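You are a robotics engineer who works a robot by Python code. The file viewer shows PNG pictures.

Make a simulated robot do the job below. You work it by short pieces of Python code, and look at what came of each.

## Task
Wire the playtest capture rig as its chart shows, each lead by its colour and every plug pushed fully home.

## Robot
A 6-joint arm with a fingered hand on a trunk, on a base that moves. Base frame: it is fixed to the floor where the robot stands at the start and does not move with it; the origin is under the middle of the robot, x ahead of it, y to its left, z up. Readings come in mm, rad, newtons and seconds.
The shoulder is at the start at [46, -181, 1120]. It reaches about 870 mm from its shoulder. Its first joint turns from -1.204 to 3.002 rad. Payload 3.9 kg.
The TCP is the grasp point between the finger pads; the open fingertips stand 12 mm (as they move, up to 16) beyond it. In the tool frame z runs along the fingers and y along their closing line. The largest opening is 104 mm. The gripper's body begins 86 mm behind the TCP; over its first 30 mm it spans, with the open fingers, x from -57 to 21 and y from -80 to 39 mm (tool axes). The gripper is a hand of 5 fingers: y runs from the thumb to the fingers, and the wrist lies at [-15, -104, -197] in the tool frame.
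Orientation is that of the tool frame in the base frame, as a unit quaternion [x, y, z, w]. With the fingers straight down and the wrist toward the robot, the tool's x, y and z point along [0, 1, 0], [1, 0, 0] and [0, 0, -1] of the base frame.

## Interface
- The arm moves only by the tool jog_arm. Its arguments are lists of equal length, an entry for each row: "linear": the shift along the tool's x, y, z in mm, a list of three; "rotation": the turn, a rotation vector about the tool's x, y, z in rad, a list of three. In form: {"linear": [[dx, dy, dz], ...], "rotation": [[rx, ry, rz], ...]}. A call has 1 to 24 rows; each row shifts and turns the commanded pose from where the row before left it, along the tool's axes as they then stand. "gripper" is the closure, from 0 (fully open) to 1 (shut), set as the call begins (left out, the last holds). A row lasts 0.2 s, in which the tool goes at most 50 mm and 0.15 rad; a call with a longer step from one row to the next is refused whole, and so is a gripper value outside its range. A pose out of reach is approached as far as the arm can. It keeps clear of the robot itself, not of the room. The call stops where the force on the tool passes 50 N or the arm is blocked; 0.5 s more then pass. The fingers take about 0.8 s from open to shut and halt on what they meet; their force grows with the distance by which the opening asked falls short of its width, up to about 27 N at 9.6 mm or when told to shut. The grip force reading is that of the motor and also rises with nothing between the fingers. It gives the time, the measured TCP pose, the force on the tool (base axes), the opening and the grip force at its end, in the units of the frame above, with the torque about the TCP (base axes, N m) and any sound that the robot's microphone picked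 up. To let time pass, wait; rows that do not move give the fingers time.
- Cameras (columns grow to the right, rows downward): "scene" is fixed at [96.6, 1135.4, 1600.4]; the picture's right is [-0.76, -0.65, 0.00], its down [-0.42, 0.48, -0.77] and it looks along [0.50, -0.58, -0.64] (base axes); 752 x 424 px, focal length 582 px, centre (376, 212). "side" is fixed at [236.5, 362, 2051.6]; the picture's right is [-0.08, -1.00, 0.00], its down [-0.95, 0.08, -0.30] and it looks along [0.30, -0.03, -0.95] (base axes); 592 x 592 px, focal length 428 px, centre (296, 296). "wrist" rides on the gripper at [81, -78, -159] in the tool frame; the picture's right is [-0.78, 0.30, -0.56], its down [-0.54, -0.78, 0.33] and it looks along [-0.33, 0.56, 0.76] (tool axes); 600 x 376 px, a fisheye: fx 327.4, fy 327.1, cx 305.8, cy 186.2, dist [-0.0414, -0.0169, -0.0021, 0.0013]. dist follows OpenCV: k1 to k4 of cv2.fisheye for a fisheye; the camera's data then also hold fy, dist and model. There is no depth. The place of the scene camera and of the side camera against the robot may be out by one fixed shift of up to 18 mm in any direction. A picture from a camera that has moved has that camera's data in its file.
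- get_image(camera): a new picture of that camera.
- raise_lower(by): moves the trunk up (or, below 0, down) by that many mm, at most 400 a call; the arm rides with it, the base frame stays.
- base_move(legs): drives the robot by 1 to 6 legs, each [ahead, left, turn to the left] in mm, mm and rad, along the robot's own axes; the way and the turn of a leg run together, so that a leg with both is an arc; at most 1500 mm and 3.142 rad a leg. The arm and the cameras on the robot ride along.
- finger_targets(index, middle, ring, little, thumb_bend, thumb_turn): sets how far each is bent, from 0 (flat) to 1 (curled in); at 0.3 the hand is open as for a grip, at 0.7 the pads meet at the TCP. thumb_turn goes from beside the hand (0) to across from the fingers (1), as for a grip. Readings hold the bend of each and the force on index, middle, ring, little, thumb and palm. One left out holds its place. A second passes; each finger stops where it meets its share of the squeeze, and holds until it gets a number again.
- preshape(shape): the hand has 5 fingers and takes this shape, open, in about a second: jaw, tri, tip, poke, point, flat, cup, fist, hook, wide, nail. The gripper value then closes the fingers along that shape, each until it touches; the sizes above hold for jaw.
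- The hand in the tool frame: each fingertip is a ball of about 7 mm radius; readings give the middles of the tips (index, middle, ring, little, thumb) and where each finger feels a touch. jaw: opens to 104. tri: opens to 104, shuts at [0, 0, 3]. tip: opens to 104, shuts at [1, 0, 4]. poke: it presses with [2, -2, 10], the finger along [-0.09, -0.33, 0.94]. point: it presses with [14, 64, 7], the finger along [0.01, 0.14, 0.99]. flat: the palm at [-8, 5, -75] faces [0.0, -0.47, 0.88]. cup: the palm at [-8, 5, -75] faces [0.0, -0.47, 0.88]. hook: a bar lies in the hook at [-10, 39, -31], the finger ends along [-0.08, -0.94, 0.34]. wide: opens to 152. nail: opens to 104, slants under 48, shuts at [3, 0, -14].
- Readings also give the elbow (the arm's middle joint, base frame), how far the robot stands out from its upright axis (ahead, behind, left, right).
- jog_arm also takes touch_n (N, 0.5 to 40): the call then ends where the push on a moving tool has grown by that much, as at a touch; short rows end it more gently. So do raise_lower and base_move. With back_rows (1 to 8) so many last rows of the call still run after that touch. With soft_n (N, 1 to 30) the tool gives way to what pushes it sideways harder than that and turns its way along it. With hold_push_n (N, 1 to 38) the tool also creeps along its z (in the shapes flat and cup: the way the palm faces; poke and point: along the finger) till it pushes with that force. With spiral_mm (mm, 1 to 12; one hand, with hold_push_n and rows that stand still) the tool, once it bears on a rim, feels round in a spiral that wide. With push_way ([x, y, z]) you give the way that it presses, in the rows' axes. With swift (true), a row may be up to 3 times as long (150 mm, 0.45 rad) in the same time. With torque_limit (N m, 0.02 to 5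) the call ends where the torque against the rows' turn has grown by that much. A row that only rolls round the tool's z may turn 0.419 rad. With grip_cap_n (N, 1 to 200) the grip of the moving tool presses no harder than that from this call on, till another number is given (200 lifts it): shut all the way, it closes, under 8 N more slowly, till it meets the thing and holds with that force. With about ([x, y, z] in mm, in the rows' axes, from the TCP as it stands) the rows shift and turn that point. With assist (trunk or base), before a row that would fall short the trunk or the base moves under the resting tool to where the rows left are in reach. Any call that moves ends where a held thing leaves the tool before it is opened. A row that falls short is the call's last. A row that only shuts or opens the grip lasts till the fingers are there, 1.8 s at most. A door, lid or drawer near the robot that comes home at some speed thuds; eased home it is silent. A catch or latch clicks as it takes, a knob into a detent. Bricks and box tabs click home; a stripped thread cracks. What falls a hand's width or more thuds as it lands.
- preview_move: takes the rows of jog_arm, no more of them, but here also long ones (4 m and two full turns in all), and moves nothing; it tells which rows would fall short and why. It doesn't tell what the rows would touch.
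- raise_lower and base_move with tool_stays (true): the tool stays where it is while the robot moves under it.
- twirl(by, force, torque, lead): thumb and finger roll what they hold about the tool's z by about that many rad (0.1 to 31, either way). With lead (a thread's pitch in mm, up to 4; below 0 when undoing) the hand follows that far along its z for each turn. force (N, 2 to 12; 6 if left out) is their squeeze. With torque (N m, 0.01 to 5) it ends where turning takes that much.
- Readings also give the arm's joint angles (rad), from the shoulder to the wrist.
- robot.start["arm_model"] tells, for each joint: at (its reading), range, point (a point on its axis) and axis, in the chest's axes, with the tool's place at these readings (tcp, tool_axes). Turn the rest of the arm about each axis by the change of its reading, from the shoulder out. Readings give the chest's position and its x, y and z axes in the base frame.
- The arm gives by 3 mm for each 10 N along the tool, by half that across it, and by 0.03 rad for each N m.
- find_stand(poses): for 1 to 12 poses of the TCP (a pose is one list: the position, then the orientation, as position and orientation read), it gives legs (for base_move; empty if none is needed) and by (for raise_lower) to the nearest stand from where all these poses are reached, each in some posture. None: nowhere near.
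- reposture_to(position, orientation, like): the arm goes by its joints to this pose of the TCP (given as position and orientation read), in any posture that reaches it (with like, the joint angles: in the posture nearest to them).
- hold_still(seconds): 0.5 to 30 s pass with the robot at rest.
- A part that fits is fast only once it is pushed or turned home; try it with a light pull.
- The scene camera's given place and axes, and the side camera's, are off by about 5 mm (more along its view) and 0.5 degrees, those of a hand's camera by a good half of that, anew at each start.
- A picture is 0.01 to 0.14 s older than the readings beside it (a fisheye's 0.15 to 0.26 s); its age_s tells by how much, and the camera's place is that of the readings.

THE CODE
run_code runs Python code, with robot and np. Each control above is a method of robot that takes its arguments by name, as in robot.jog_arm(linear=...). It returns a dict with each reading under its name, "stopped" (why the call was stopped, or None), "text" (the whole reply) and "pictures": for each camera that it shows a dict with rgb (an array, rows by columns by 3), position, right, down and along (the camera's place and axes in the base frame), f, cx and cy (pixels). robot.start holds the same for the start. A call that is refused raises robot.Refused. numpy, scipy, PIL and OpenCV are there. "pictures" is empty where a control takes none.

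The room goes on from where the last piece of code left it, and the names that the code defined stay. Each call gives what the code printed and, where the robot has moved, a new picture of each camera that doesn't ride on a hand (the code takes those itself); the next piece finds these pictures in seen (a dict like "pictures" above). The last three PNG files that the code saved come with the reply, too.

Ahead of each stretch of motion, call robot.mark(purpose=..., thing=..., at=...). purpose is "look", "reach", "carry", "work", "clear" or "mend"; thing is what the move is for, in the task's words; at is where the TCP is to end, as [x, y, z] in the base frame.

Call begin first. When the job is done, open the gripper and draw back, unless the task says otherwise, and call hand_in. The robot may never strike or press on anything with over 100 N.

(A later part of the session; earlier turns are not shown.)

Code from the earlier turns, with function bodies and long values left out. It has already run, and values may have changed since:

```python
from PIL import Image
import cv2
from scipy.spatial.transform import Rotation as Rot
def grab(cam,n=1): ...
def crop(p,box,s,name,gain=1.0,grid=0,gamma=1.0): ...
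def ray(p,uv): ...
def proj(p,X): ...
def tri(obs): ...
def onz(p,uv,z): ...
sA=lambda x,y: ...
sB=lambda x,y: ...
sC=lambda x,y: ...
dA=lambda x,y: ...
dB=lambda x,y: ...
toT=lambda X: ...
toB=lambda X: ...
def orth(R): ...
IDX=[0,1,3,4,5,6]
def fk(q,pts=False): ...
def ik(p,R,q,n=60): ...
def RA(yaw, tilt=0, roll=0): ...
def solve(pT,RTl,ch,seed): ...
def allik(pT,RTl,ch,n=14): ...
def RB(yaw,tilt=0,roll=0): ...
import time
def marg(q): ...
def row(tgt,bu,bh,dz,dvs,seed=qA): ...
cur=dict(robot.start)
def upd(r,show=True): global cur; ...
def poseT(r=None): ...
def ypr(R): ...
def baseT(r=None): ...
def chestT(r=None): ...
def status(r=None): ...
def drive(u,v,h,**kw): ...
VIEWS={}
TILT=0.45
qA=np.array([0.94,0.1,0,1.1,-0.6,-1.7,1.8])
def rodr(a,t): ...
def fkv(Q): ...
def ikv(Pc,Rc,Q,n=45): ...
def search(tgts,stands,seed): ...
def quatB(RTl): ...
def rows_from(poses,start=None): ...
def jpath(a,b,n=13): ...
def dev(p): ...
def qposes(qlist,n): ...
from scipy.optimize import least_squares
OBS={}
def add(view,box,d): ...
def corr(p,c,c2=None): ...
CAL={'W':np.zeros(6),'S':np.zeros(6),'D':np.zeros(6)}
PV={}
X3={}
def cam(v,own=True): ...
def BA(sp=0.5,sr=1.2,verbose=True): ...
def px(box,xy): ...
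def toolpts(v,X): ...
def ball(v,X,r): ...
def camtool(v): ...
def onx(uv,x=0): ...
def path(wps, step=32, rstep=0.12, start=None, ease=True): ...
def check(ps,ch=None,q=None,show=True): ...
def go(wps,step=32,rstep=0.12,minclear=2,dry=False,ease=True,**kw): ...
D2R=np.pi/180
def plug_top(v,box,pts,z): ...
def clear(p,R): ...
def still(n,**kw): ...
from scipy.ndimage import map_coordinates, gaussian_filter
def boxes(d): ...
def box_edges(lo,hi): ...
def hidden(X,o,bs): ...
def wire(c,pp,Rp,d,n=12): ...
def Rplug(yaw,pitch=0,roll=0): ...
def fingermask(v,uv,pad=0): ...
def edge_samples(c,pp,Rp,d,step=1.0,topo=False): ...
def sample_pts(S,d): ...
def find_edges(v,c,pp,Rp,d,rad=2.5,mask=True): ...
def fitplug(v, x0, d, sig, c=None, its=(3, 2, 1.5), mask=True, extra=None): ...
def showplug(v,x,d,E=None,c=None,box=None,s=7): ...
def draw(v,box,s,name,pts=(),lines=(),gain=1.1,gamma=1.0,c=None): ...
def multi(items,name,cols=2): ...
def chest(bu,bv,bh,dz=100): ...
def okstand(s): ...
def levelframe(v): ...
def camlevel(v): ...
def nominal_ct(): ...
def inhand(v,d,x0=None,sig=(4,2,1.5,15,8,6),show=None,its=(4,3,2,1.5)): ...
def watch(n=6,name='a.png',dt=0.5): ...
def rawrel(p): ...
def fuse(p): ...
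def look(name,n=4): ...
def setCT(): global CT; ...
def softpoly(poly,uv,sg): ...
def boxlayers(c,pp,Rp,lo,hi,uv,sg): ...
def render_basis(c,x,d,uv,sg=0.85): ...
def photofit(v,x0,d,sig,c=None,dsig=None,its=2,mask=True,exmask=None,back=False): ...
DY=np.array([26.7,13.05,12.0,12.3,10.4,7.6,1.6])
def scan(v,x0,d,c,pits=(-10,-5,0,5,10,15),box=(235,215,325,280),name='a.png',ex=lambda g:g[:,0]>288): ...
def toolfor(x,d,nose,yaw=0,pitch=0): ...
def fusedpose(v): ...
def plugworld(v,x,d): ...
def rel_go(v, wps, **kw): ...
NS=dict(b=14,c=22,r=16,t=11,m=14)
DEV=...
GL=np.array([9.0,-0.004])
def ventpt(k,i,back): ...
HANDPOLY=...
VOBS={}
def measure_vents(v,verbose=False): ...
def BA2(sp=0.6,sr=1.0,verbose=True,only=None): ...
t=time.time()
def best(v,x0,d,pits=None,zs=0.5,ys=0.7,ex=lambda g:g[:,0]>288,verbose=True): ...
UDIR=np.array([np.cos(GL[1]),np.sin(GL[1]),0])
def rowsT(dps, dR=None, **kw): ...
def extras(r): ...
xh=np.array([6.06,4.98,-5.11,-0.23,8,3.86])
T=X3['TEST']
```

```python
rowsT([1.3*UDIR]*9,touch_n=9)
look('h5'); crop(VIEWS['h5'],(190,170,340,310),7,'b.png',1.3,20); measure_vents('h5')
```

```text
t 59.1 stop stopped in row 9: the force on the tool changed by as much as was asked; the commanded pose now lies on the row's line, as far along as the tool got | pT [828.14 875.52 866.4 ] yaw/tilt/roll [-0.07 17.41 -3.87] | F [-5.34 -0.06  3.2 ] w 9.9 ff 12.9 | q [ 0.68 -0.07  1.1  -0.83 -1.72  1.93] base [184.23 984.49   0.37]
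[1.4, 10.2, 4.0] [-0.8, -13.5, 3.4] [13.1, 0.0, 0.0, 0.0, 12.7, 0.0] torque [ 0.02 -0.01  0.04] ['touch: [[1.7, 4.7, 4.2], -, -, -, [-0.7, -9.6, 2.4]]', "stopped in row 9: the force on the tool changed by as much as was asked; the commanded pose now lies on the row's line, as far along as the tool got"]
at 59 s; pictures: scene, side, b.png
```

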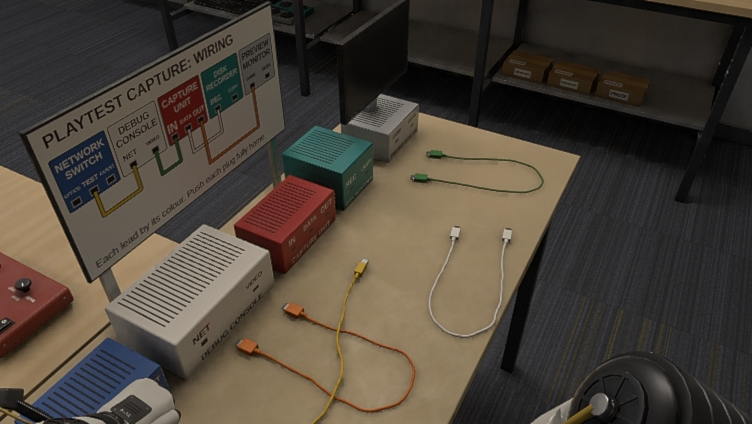

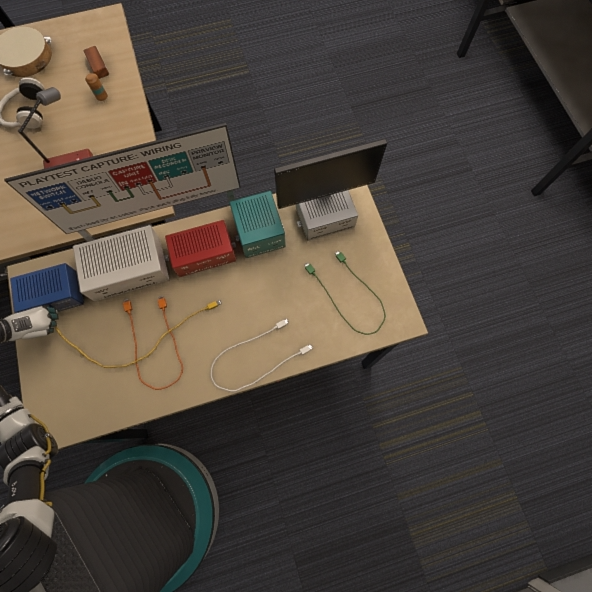

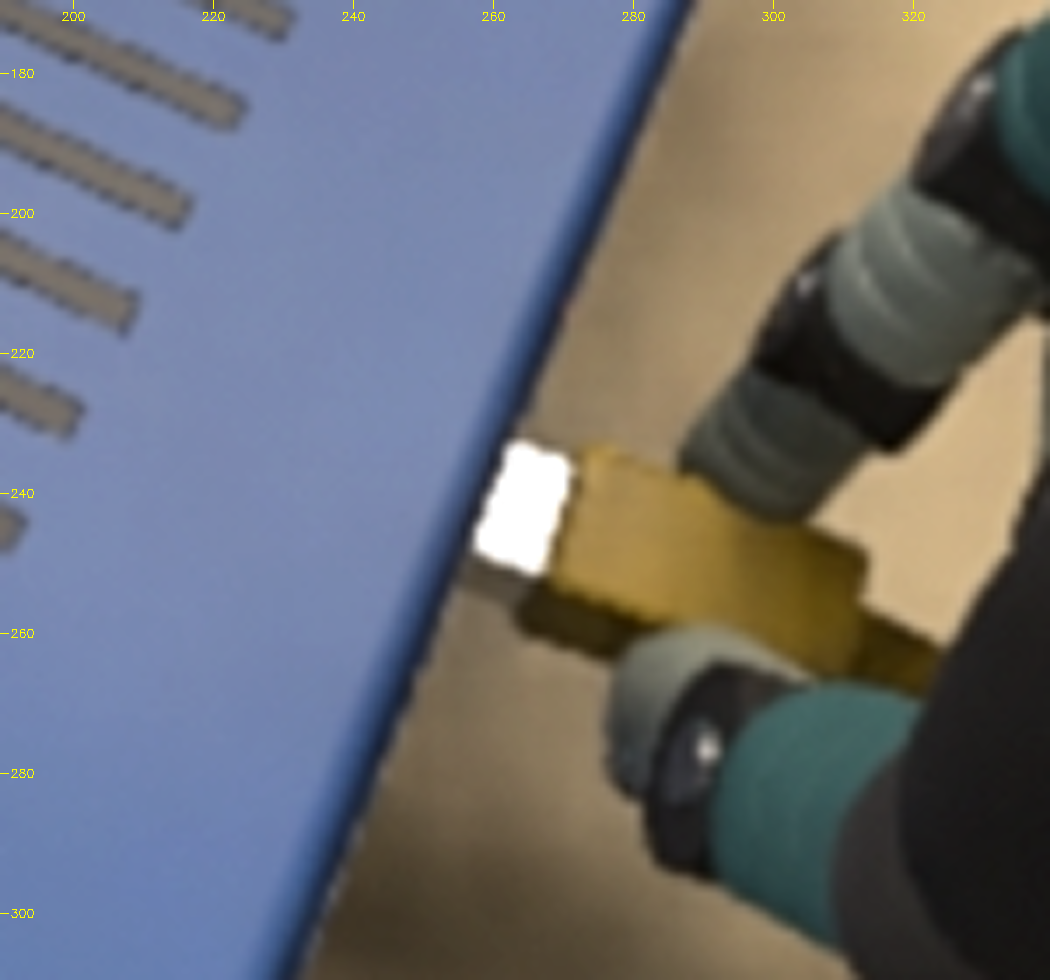

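```python
def localize(v,sp=0.7,sr=1.0):
    measure_vents(v); o=VOBS[v]; X=np.array([ventpt(k,i,b) for k,i,b,uv in o]).reshape(-1,3); UV=np.array([uv for k,i,b,uv in o]).reshape(-1,2)
    if len(o)<4: print(v,'few vents'); return
    def res(z):
        e=((proj(corr(VIEWS[v],CAL['W'],z),X)-UV)/0.3/max(1,np.sqrt(len(o)/15))).ravel(); return np.r_[np.sign(e)*np.sqrt(2*(np.sqrt(1+e**2/4)-1)*4),z/np.r_[sp,sp,sp,sr,sr,sr]]
    PV[v]=least_squares(res,np.zeros(6)).x; e=proj(cam(v),X)-UV
    print(v,len(o),'vents rms %.2f'%np.sqrt((e**2).mean()),PV[v],'tcp',fusedpose(v)[0],'cam',cam(v)['position'])
for v in('h4','h5'): localize(v)
bx=(190,170,7)
for v,pts in [('h4',[(522,575),(572,445),(851,570),(403,520),(447,412)]),('h5',[(547,580),(588,445),(868,555),(473,548),(510,440)])]:
    print(v,[onz(cam(v),px(bx,p),z) for p,z in zip(pts,[867.5,867.5,867.5,865.3,865.3])])
```

```text
h4 30 vents rms 0.23 [-0.59  0.44 -0.54 -0.48  0.17  0.35] tcp [824.64 878.06 867.53] cam [ 851.27  966.67 1038.83]
h5 20 vents rms 0.29 [-0.85 -0.28 -1.48 -1.02  0.08  1.23] tcp [829.44 878.11 867.35] cam [ 857.94  966.77 1038.32]
h4 [array([842.5, 888.9, 867.5]), array([842.57, 875.88, 867.5 ]), array([816.51, 876.75, 867.5 ]), array([853.23, 887.52, 865.3 ]), array([853.39, 876.54, 865.3 ])]
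h5 [array([845.31, 888.6 , 867.5 ]), array([846.12, 875.47, 867.5 ]), array([820.29, 874.9 , 867.5 ]), array([851.81, 887.53, 865.3 ]), array([852.31, 876.82, 865.3 ])]
at 59 s; pictures: none, as the robot has not moved
```

```python
up=np.array([0,0,1.])
rowsT([0.3*UDIR+0.6*up,0.7*UDIR+0.5*up]+[1.2*UDIR+0.05*up]*10,touch_n=12,gripper=1.0,grip_cap_n=20)
def depth(v,name='b.png'):
    look(v); localize(v); draw(v,(190,170,340,310),7,name,gain=1.3)
depth('h6')
```

```text
t 61.9 stop stopped in row 11: the force on the tool changed by as much as was asked; the commanded pose now lies on the row's line, as far along as the tool got | pT [831.91 876.33 868.3 ] yaw/tilt/roll [-0.39 17.08 -3.67] | F [-6.96 -0.93  0.3 ] w 8.1 ff 19.8 | q [ 0.7  -0.06  1.08 -0.82 -1.72  1.93] base [184.33 984.47   0.37]
[1.4, 10.2, 4.0] [-1.8, -14.0, 2.0] [19.9, 0.1, 0.1, 0.1, 18.9, 0.0] torque [ 0.    0.01 -0.07] ['touch: [[0.9, 6.7, 3.7], -, -, -, [-1.7, -8.9, 1.9]]', "stopped in row 11: the force on the tool changed by as much as was asked; the commanded pose now lies on the row's line, as far along as the tool got"]
h6 30 vents rms 0.28 [-1.05  0.48 -1.02  0.27 -0.25 -0.62] tcp [832.67 878.35 868.66] cam [ 862.49  966.61 1039.61]
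at 62 s; pictures: scene, side, b.png
```

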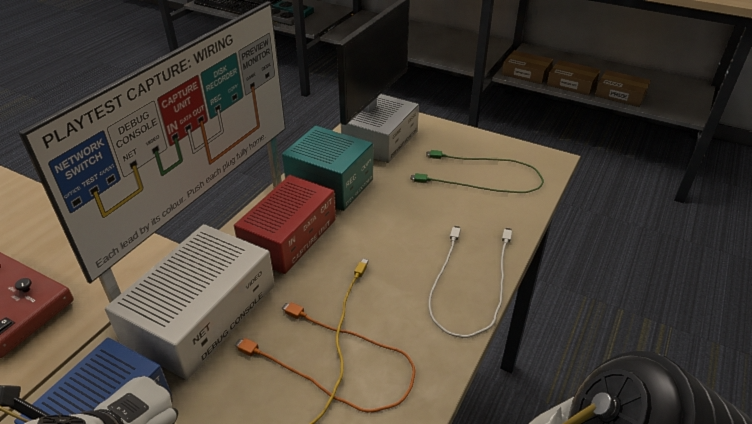

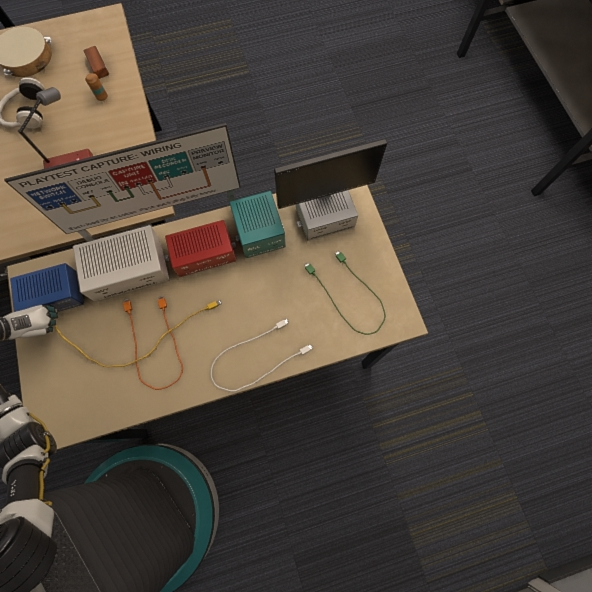

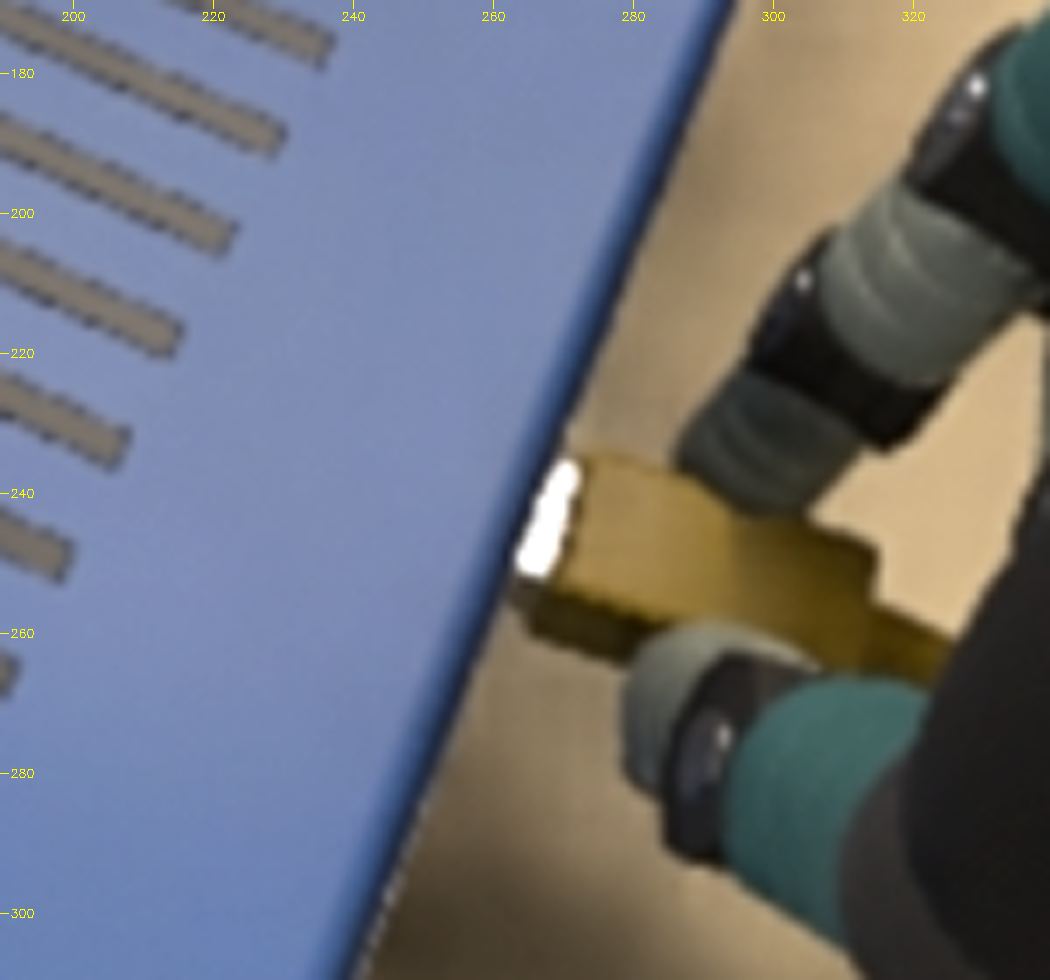

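```python
def bodyfit(v,x0,d,sig=(3,2,0.3,8,0.5,0.5),face=None):
    # fit only the body's edges in the table frame; ignore what the unit's top hides
    c=cam(v); x=np.array(x0,float); x0=x.copy()
    for rad in (3,2,1.5):
        S,tg,n,w=find_edges(v,c,x[:3],Rplug(*x[3:]*D2R),d,rad,True); X,_=sample_pts(S,d); Xw=x[:3]+X@Rplug(*x[3:]*D2R).T
        ok=np.array([s[0]==0 for s in S]); o=c['position']
        if face: ok&=(o[0]+(Xw[:,0]-o[0])*(o[2]-face[1])/(o[2]-Xw[:,2]))<face[0]-1.2
        X,tg,n,w=X[ok],tg[ok],n[ok],w[ok]
        def res(x):
            e=((proj(c,x[:3]+X@Rplug(*x[3:]*D2R).T)-tg)*n).sum(1)/0.5; return np.r_[np.sign(e)*np.sqrt(2*(np.sqrt(1+e*e)-1))*w*0.6,(x-x0)/sig]
        x=least_squares(res,x).x
    print(v,'body',x,'front',x[:3]+Rplug(*x[3:]*D2R)[:,0]*d[0]/2); return x
DYe=np.array([26.3,13.6,12.5,12.3,11,7.6])
its=[]
for v,x0 in [('h4',(829.5,882.3,861.4,0,0,0)),('h5',(832.7,881.8,861.4,3,0,0)),('h6',(835.3,881.5,861.4,6,0,0))]:
    x=bodyfit(v,x0,DYe,face=(853,900)); its.append(showplug(v,x,DYe,c=cam(v),box=(240,215,330,285)))
multi(its,'a.png')
```

```text
h4 body [829.59 882.84 861.44  -1.75   0.11  -0.36] front [842.74 882.44 861.46]
h5 body [833.12 881.63 861.41   1.34   0.04  -0.18] front [846.27 881.94 861.42]
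h6 body [835.36 880.95 861.45   3.21  -0.22  -0.15] front [848.49 881.69 861.4 ]
at 62 s; pictures: a.png
```

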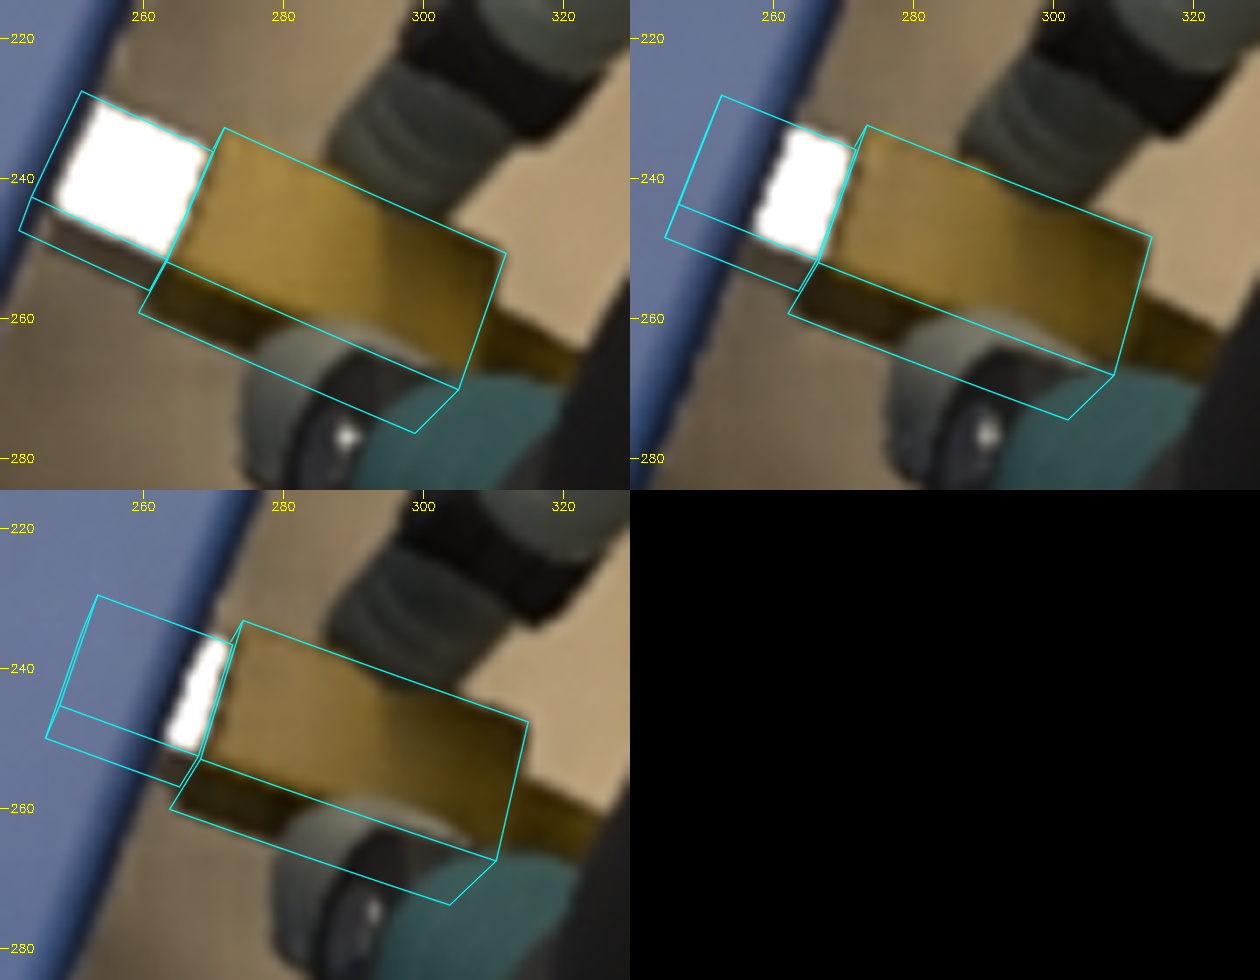

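```python
left=np.array([-UDIR[1],UDIR[0],0])
def press(F,n=8,first=(),**kw):
    p,R=poseT(); d=list(first)+[np.zeros(3)]*n
    return rowsT(d,hold_push_n=F,push_way=(R.T@UDIR).tolist(),**kw)
press(16,8,first=[0.8*left,0.7*left])
depth('h7'); x=bodyfit('h7',(838.5,882,861.4,1,0,0),DYe,face=(853,900))
```

```text
t 64.0 stop None | pT [834.57 878.21 868.7 ] yaw/tilt/roll [-0.52 17.32 -3.79] | F [-15.36  -3.28   1.7 ] w 8.2 ff 20.0 | q [ 0.71 -0.06  1.05 -0.82 -1.72  1.95] base [184.14 984.51   0.37]
[1.4, 10.2, 4.0] [-3.3, -12.5, 2.3] [20.1, 0.0, 0.0, 0.0, 18.4, 0.0] torque [-0.04  0.07 -0.1 ] ['mean force: [-12.47, -6.56, 1.76]', 'touch: [[1.2, 6.8, 4.1], -, -, -, [-2.9, -9.6, 1.6]]']
h7 28 vents rms 0.22 [ 0.2   0.53 -0.68  0.14  0.54  0.06] tcp [834.83 878.81 868.73] cam [ 864.26  967.41 1039.57]
h7 body [838.6  881.07 861.4    2.73  -0.01  -0.24] front [851.74 881.69 861.39]
at 64 s; pictures: scene, side, b.png
```

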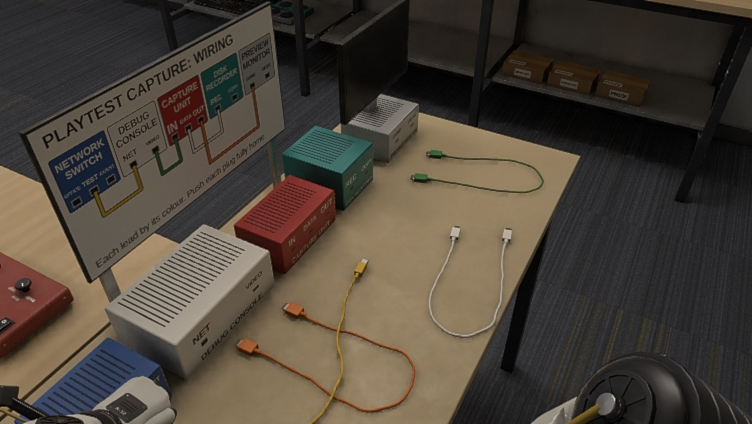

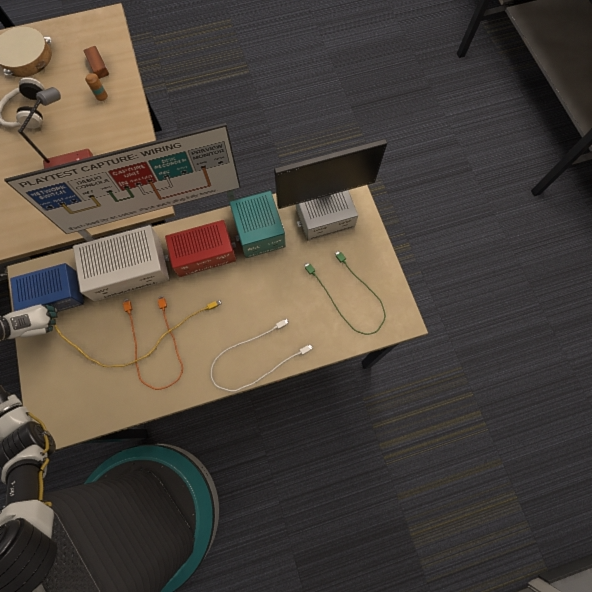

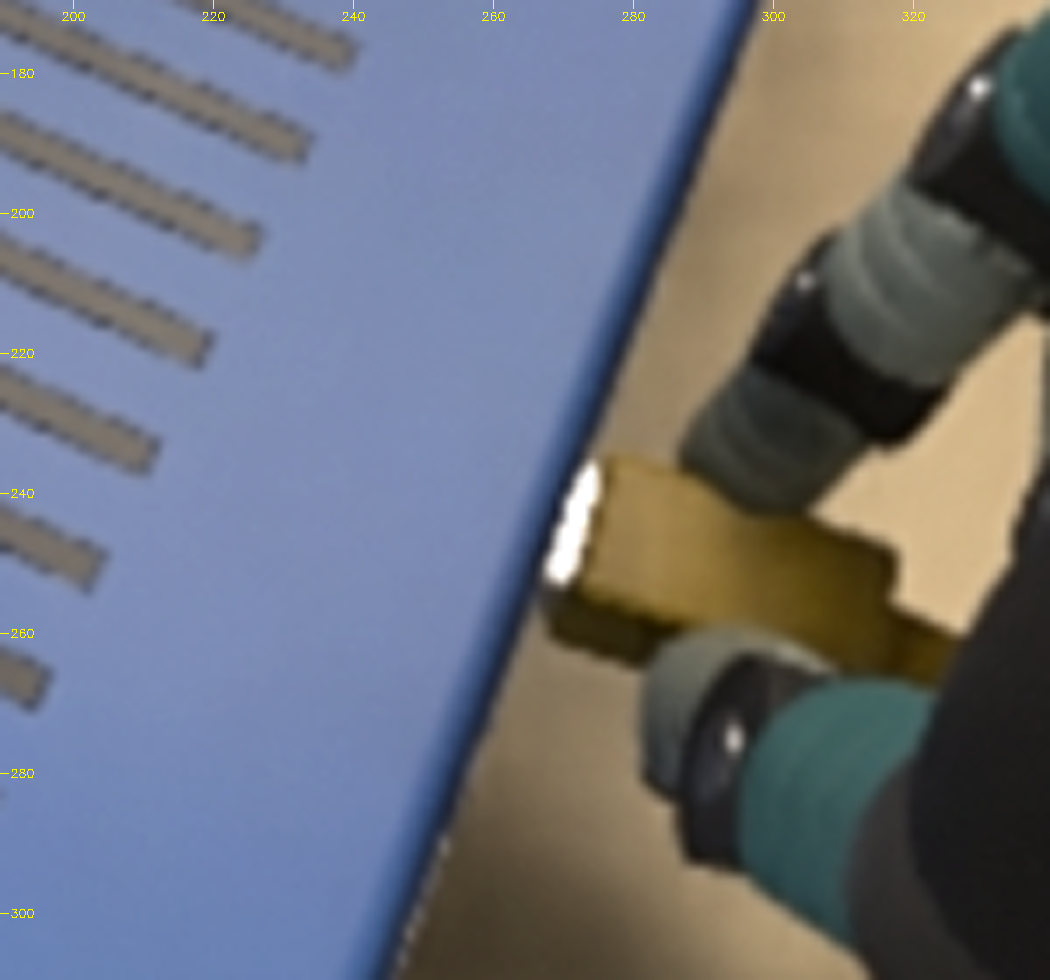

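```python
def pressturn(F,rows,**kw):
    # rows: list of (shift, rotation vector) in table axes
    p,R=poseT(); L=[];Rv=[]; way=(R.T@UDIR)
    for d,w in rows:
        L.append((R.T@np.asarray(d,float)).tolist()); Rv.append((R.T@np.asarray(w,float)).tolist()); R=Rot.from_rotvec(w).as_matrix()@R
    if F: kw.update(hold_push_n=F,push_way=((way+R.T@UDIR)/2).tolist())
    r=upd(robot.jog_arm(linear=L,rotation=Rv,**kw)); extras(r); return r
Z=np.zeros(3)
pressturn(15,[(Z,-2*D2R*up)]*4+[(Z,Z)]*6)
depth('h8'); x=bodyfit('h8',(836,882,861.4,1,0,0),DYe,face=(853,900))
```

```text
t 66.2 stop None | pT [838.09 878.87 869.6 ] yaw/tilt/roll [-8.16 17.27 -3.54] | F [-15.4    0.72   2.7 ] w 8.1 ff 20.0 | q [ 0.79 -0.06  0.91 -0.81 -1.77  2.09] base [184.02 984.44   0.37]
[1.4, 10.2, 4.0] [-3.3, -12.5, 2.3] [19.5, 0.0, 0.1, 0.0, 19.6, 0.0] torque [ 0.    0.01 -0.05] ['mean force: [-12.4, -3.25, 2.21]', 'touch: [[0.9, 6.1, 3.8], -, -, -, [-2.7, -7.9, 2.3]]', 'heard: snap']
h8 27 vents rms 0.19 [-0.05  1.32 -0.47 -0.15  0.12  0.66] tcp [838.01 880.3  868.82] cam [ 879.09  963.56 1039.95]
h8 body [836.39 882.1  861.4   -2.3    0.01  -0.  ] front [849.53 881.58 861.4 ]
at 66 s; pictures: scene, side, b.png
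```

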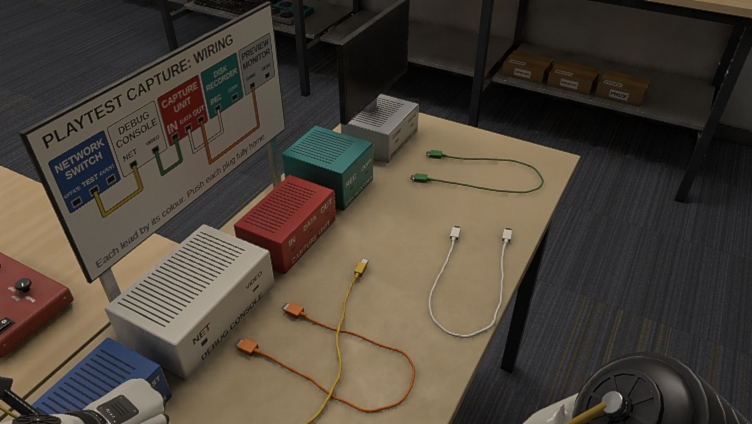

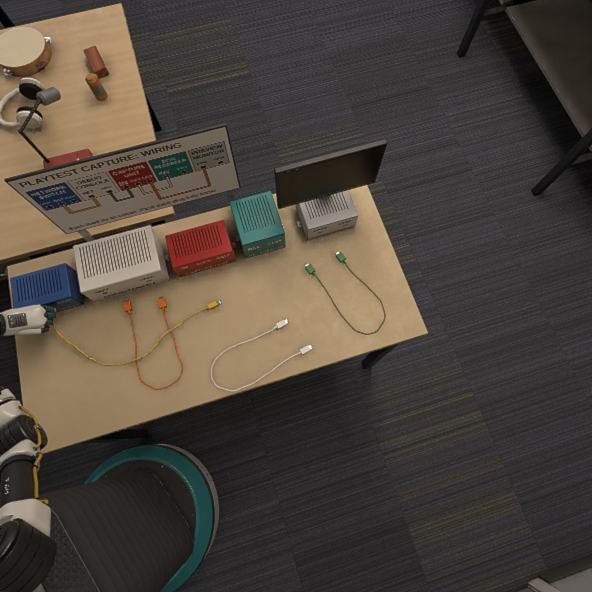

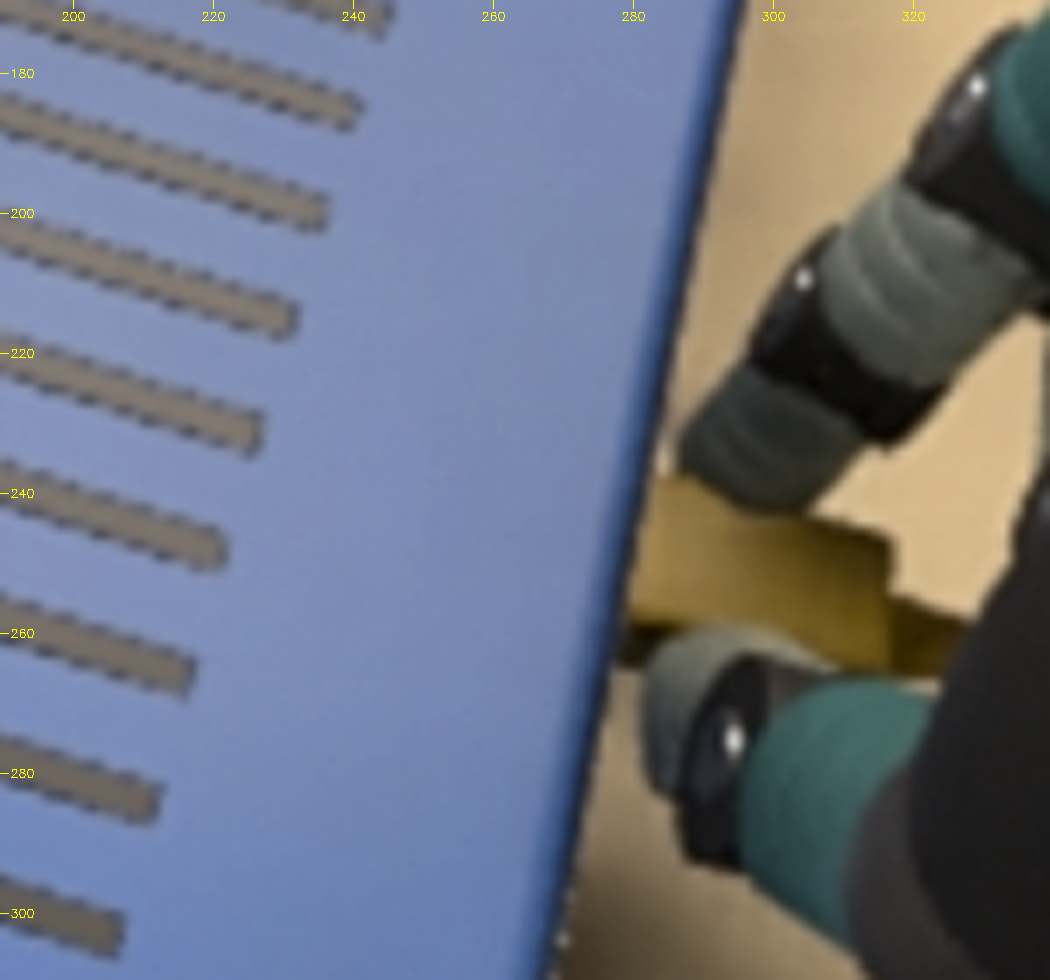

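```python
def rear(v,box,pt,z): return onz(cam(v),px(box,pt),z)
print('rear corner',rear('h8',bx,(894,540),867.5),rear('h7',bx,(898,552),867.5),rear('h6',bx,(879,552),867.5))
def pull(F=4,n=6):
    p,R=poseT(); return rowsT([Z]*n,hold_push_n=F,push_way=(-R.T@UDIR).tolist())
robot.mark(purpose='work',thing='light pull on the yellow plug in TEST',at=cur['position'])
pull(4,7); depth('h9')
```

```text
rear corner [825.9  875.58 867.5 ] [822.84 873.52 867.5 ] [822.33 873.76 867.5 ]
t 68.0 stop None | pT [832.47 880.3  868.9 ] yaw/tilt/roll [-7.79 17.96 -3.28] | F [ 4.52  0.54 -0.3 ] w 8.1 ff 19.4 | q [ 0.75 -0.07  0.99 -0.82 -1.78  2.07] base [184.14 984.51   0.37]
[2.3, 8.5, 3.7] [0.9, -13.9, 1.5] [18.6, 0.0, 0.1, 0.1, 19.7, 0.0] torque [-0.01 -0.04  0.04] ['mean force: [1.68, 0.64, 0.52]', 'touch: [[1.7, 5.1, 4.1], -, -, -, [0.7, -10.4, 3.0]]']
h9 31 vents rms 0.26 [-0.35  0.67 -0.61 -0.13  0.3   0.18] tcp [833.1  881.13 868.15] cam [ 871.49  964.23 1039.97]
at 68 s; pictures: scene, side, b.png
```

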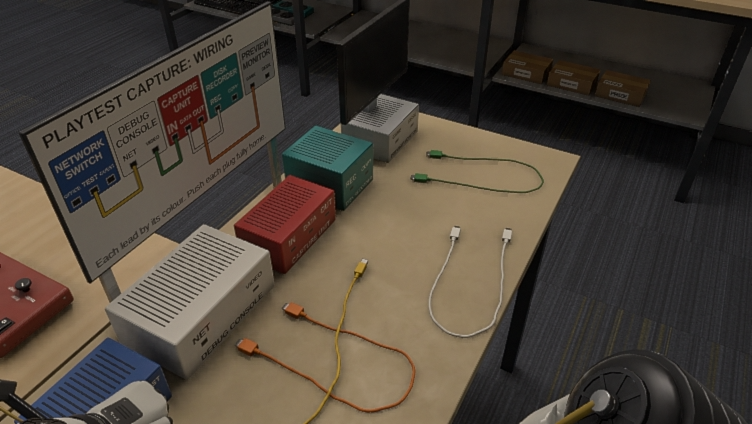

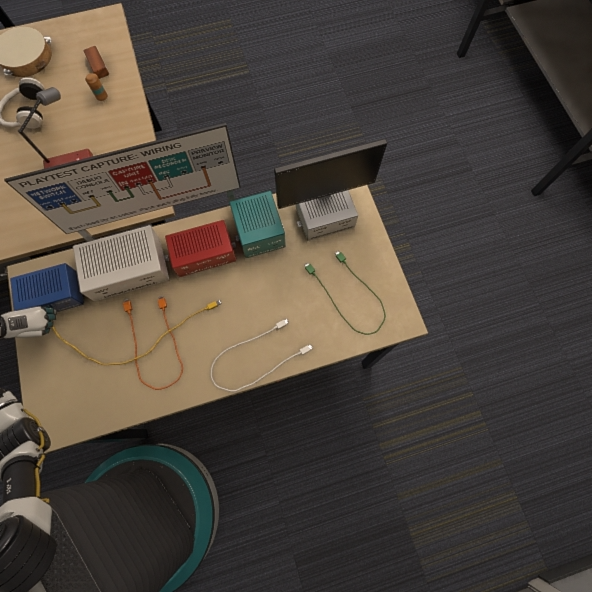

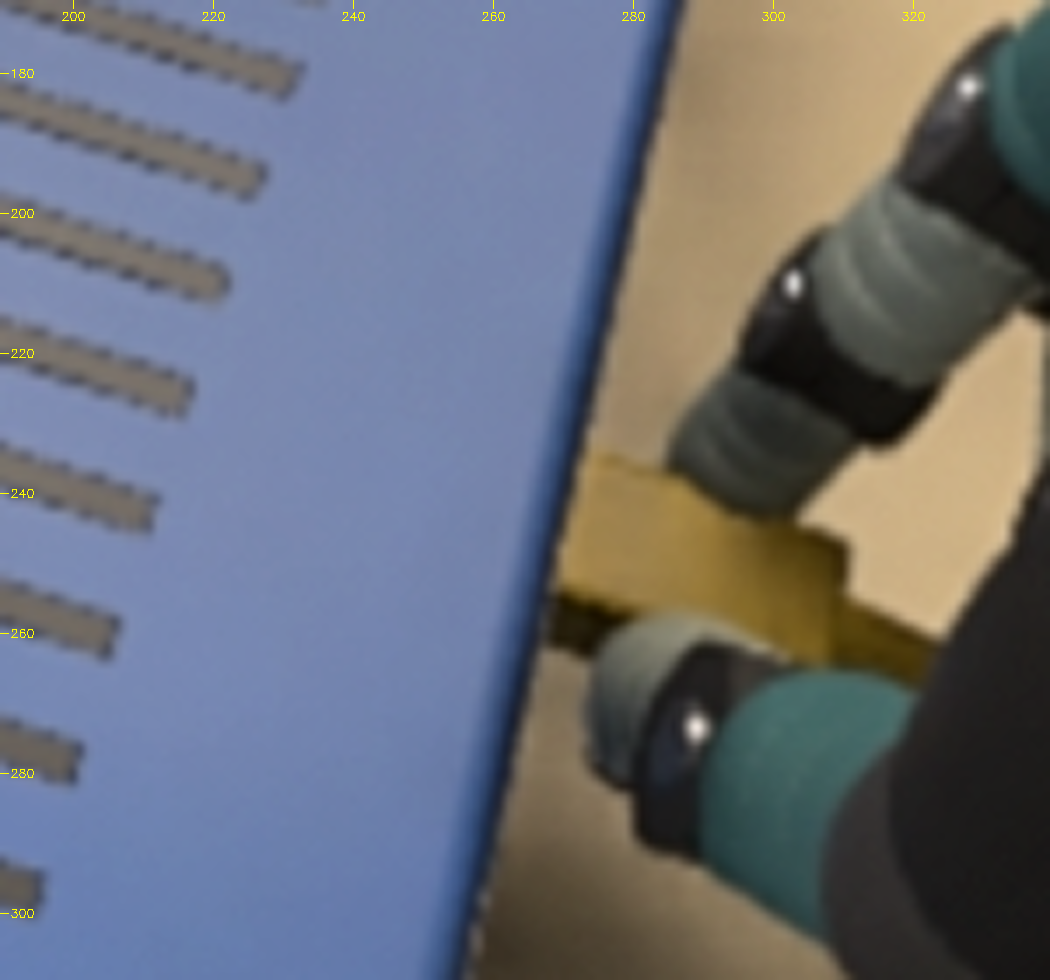

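```python
print('rear corner',rear('h9',bx,(850,545),867.5))
robot.mark(purpose='clear',thing='yellow plug in TEST',at=toB([770,850,935]).tolist())
still(2,gripper=0.66)
p,R=poseT(); y=ypr(R)
go([(p+[-6,0,22],tuple(y)),((770,850,935),(-8*D2R,TILT,0))],step=22)
look('i0'); localize('i0')
VIEWS['S1']=grab('scene',8); VIEWS['D1']=grab('side',8)
def fixed(n=6):
    s=grab('scene',n); d=grab('side',n); return corr(s,CAL['S']),corr(d,CAL['D'])
cS,cD=corr(VIEWS.pop('S1'),CAL['S']),corr(VIEWS.pop('D1'),CAL['D'])
draw('i0',(100,170,330,376),5,'a.png',gain=1.3)
Image.fromarray(np.hstack([crop(cS,(320,240,400,310),9,None,1.3,20),crop(cD,(175,275,255,345),9,None,1.3,20)])).save('c.png')
```

```text
rear corner [825.13 878.34 867.5 ]
t 71.1 stop None | pT [833.93 878.55 868.5 ] yaw/tilt/roll [-7.81 17.96 -3.39] | F [0.37 0.74 0.  ] w 38.1 ff 0.1 | q [ 0.75 -0.07  0.98 -0.82 -1.78  2.08] base [184.12 984.42   0.37]
[0.0, 0.1, 0.0, 0.0, 0.0, 0.1] [-0.9, 24.8, 3.7] [-0.1, -26.2, 2.5] []
check n 6 err 0.0 margin 0.11 (j6) q4 1.00 elbow z 952 r 269 clear (3.4, (0, -28, 3), 0)
t 72.8 stop None | pT [767.89 850.56 934.6 ] yaw/tilt/roll [-8.07 25.43 -0.15] | F [-0.08  0.12  0.6 ] w 38.1 ff 0.0 | q [ 0.53 -0.09  1.57 -0.92 -1.91  1.88] base [184.12 984.42   0.37]
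i0 42 vents rms 0.12 [ 0.8   0.38 -1.43 -0.14  0.01  0.53] tcp [767.38 852.1  935.51] cam [ 781.71  928.63 1113.95]
at 73 s; pictures: scene, side, a.png, c.png
```

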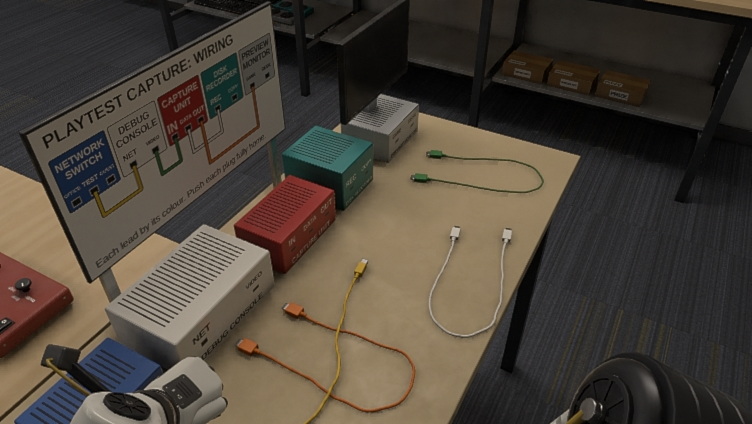

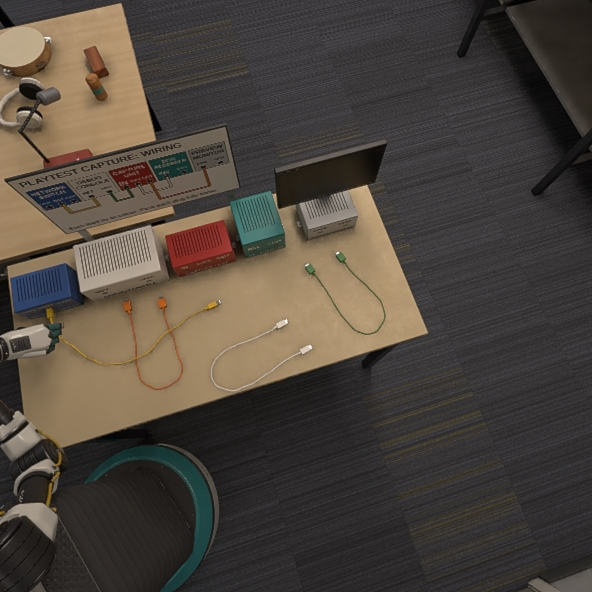

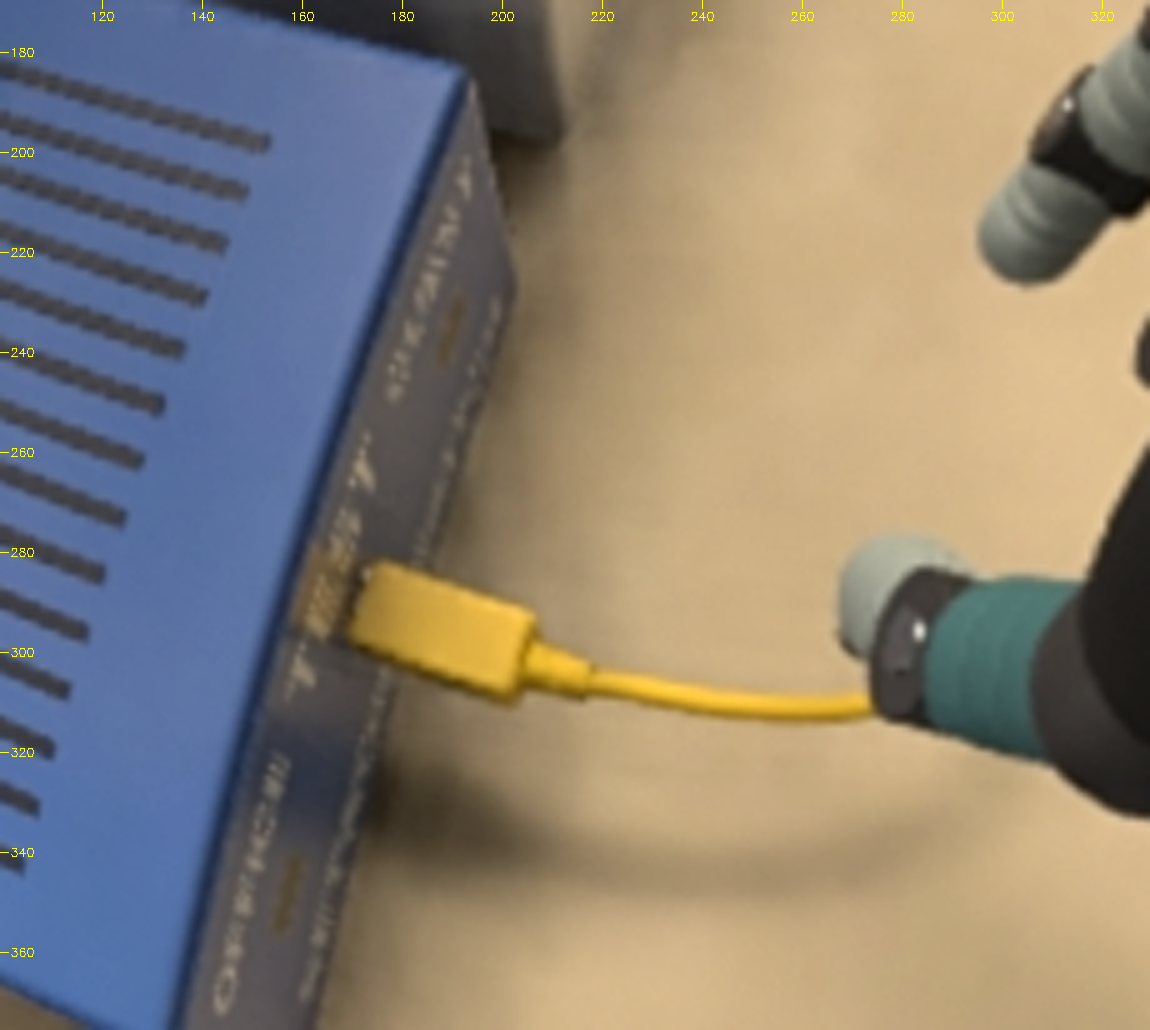

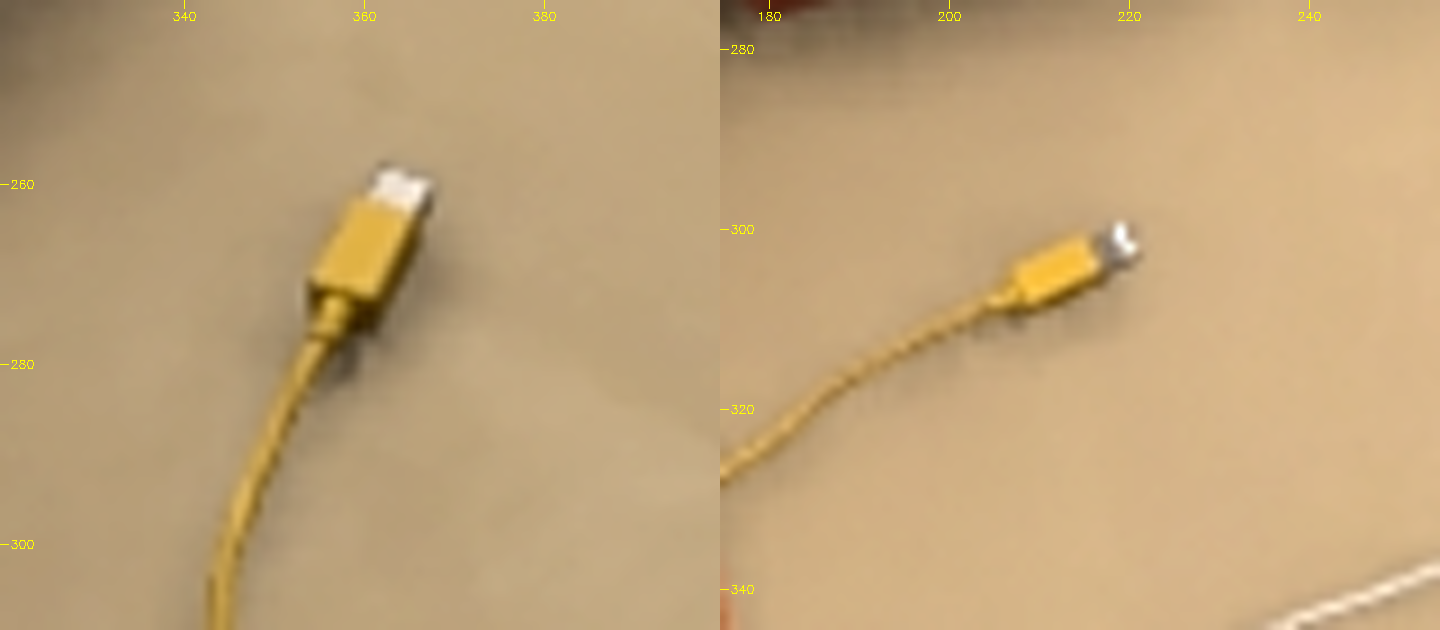

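```python
a=tri([(cS,(320+403/9,240+178/9)),(cD,(175+(1130-720)/9,275+240/9))]); b=tri([(cS,(320+337/9,240+293/9)),(cD,(175+(1013-720)/9,275+290/9))]); print(a,b)
a=onz(cD,(175+(1134-720)/9,275+240/9),832); b=onz(cD,(175+(1010-720)/9,275+291/9),832); d=a-b; hd=np.degrees(np.arctan2(d[1],d[0])); c=b+d/np.linalg.norm(d)*13; print(c,hd)
for yaw in(-55,-60,-65,-70,-75):
    for z in (834,880):
        q,e=solve([c[0],c[1],z],RA(yaw*D2R,TILT),chestT(),qA); print(yaw,z,q[IDX],round(e,1),marg(q).min().round(2))
```

```text
(array([738.29, 410.76, 825.61]), [0.8, 0.8]) (array([731.06, 451.32, 831.2 ]), [0.62, 0.62])
[731.52 439.2  832.  ] -83.7286325674708
-55 834 [ 0.44  0.74  0.94 -0.04 -1.78  2.6 ] 0.0 0.23
-55 880 [ 0.42  0.8   1.08  0.01 -1.9   2.57] 0.0 0.11
-60 834 [ 0.53  0.71  0.83 -0.08 -1.78  2.64] 0.0 0.23
-60 880 [ 0.5   0.77  0.98 -0.03 -1.91  2.6 ] 0.0 0.09
-65 834 [ 0.63  0.7   0.69 -0.12 -1.77  2.68] 0.0 0.23
-65 880 [ 0.59  0.75  0.86 -0.08 -1.92  2.64] 0.0 0.09
-70 834 [ 0.75  0.68  0.51 -0.17 -1.74  2.73] 0.0 0.27
-70 880 [ 0.69  0.73  0.73 -0.12 -1.91  2.68] 0.0 0.1
-75 834 [ 0.99  0.66  0.14 -0.28 -1.6   2.81] 1.5 0.11
-75 880 [ 0.81  0.71  0.56 -0.17 -1.87  2.74] 0.0 0.13
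at 73 s; pictures: none, as the robot has not moved
```

```python
robot.mark(purpose='reach',thing='second yellow plug',at=toB([730,443,834]).tolist())
go([((775,640,925),(-28*D2R,)),((735,470,890),(-58*D2R,)),((730,443,868),(-66*D2R,))],step=40)
look('i1',6); localize('i1')
draw('i1',(150,130,400,376),5,'a.png',gain=1.2)
```

```text
check n 13 err 11.9 margin 0.00 (j6) q4 0.83 elbow z 948 r 276 clear (51.7, (0, -28, 3), 1)
Traceback (most recent call last):
  File "code60", line 3, in <module>
    go([((775,640,925),(-28*D2R,)),((735,470,890),(-58*D2R,)),((730,443,868),(-66*D2R,))],step=40)
    ~~^^^^^^^^^^^^^^^^^^^^^^^^^^^^^^^^^^^^^^^^^^^^^^^^^^^^^^^^^^^^^^^^^^^^^^^^^^^^^^^^^^^^^^^^^^^^
  File "code27", line 27, in go
    assert em<3 and cl>minclear,'path fails the check'
           ^^^^^^^^^^^^^^^^^^^^
AssertionError: path fails the check
at 73 s; pictures: none, as the robot has not moved
```

```python
wp=[((785,680,915),(-14*D2R,)),((760,520,885),(-42*D2R,)),((730,443,866),(-66*D2R,))]
ps=go(wp,step=40,dry=True); em,mm,cl,q=check(ps,show=False)
if mm>0.04:
    go(wp,step=40); look('i1',6); localize('i1'); draw('i1',(150,130,400,376),5,'a.png',gain=1.2)
```

```text
check n 14 err 0.0 margin 0.07 (j6) q4 0.83 elbow z 946 r 276 clear (47.0, (0, -28, 3), 1)
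check n 14 err 0.0 margin 0.07 (j6) q4 0.83 elbow z 946 r 276 clear (47.0, (0, -28, 3), 1)
t 76.2 stop None | pT [727.78 443.9  866.2 ] yaw/tilt/roll [-66.22  25.88   0.32] | F [ 0.06  0.29 -0.6 ] w 38.1 ff 0.0 | q [ 0.56  0.74  0.9  -0.06 -1.94  2.69] base [184.12 984.42   0.37]
i1 few vents
at 76 s; pictures: scene, side, a.png
```

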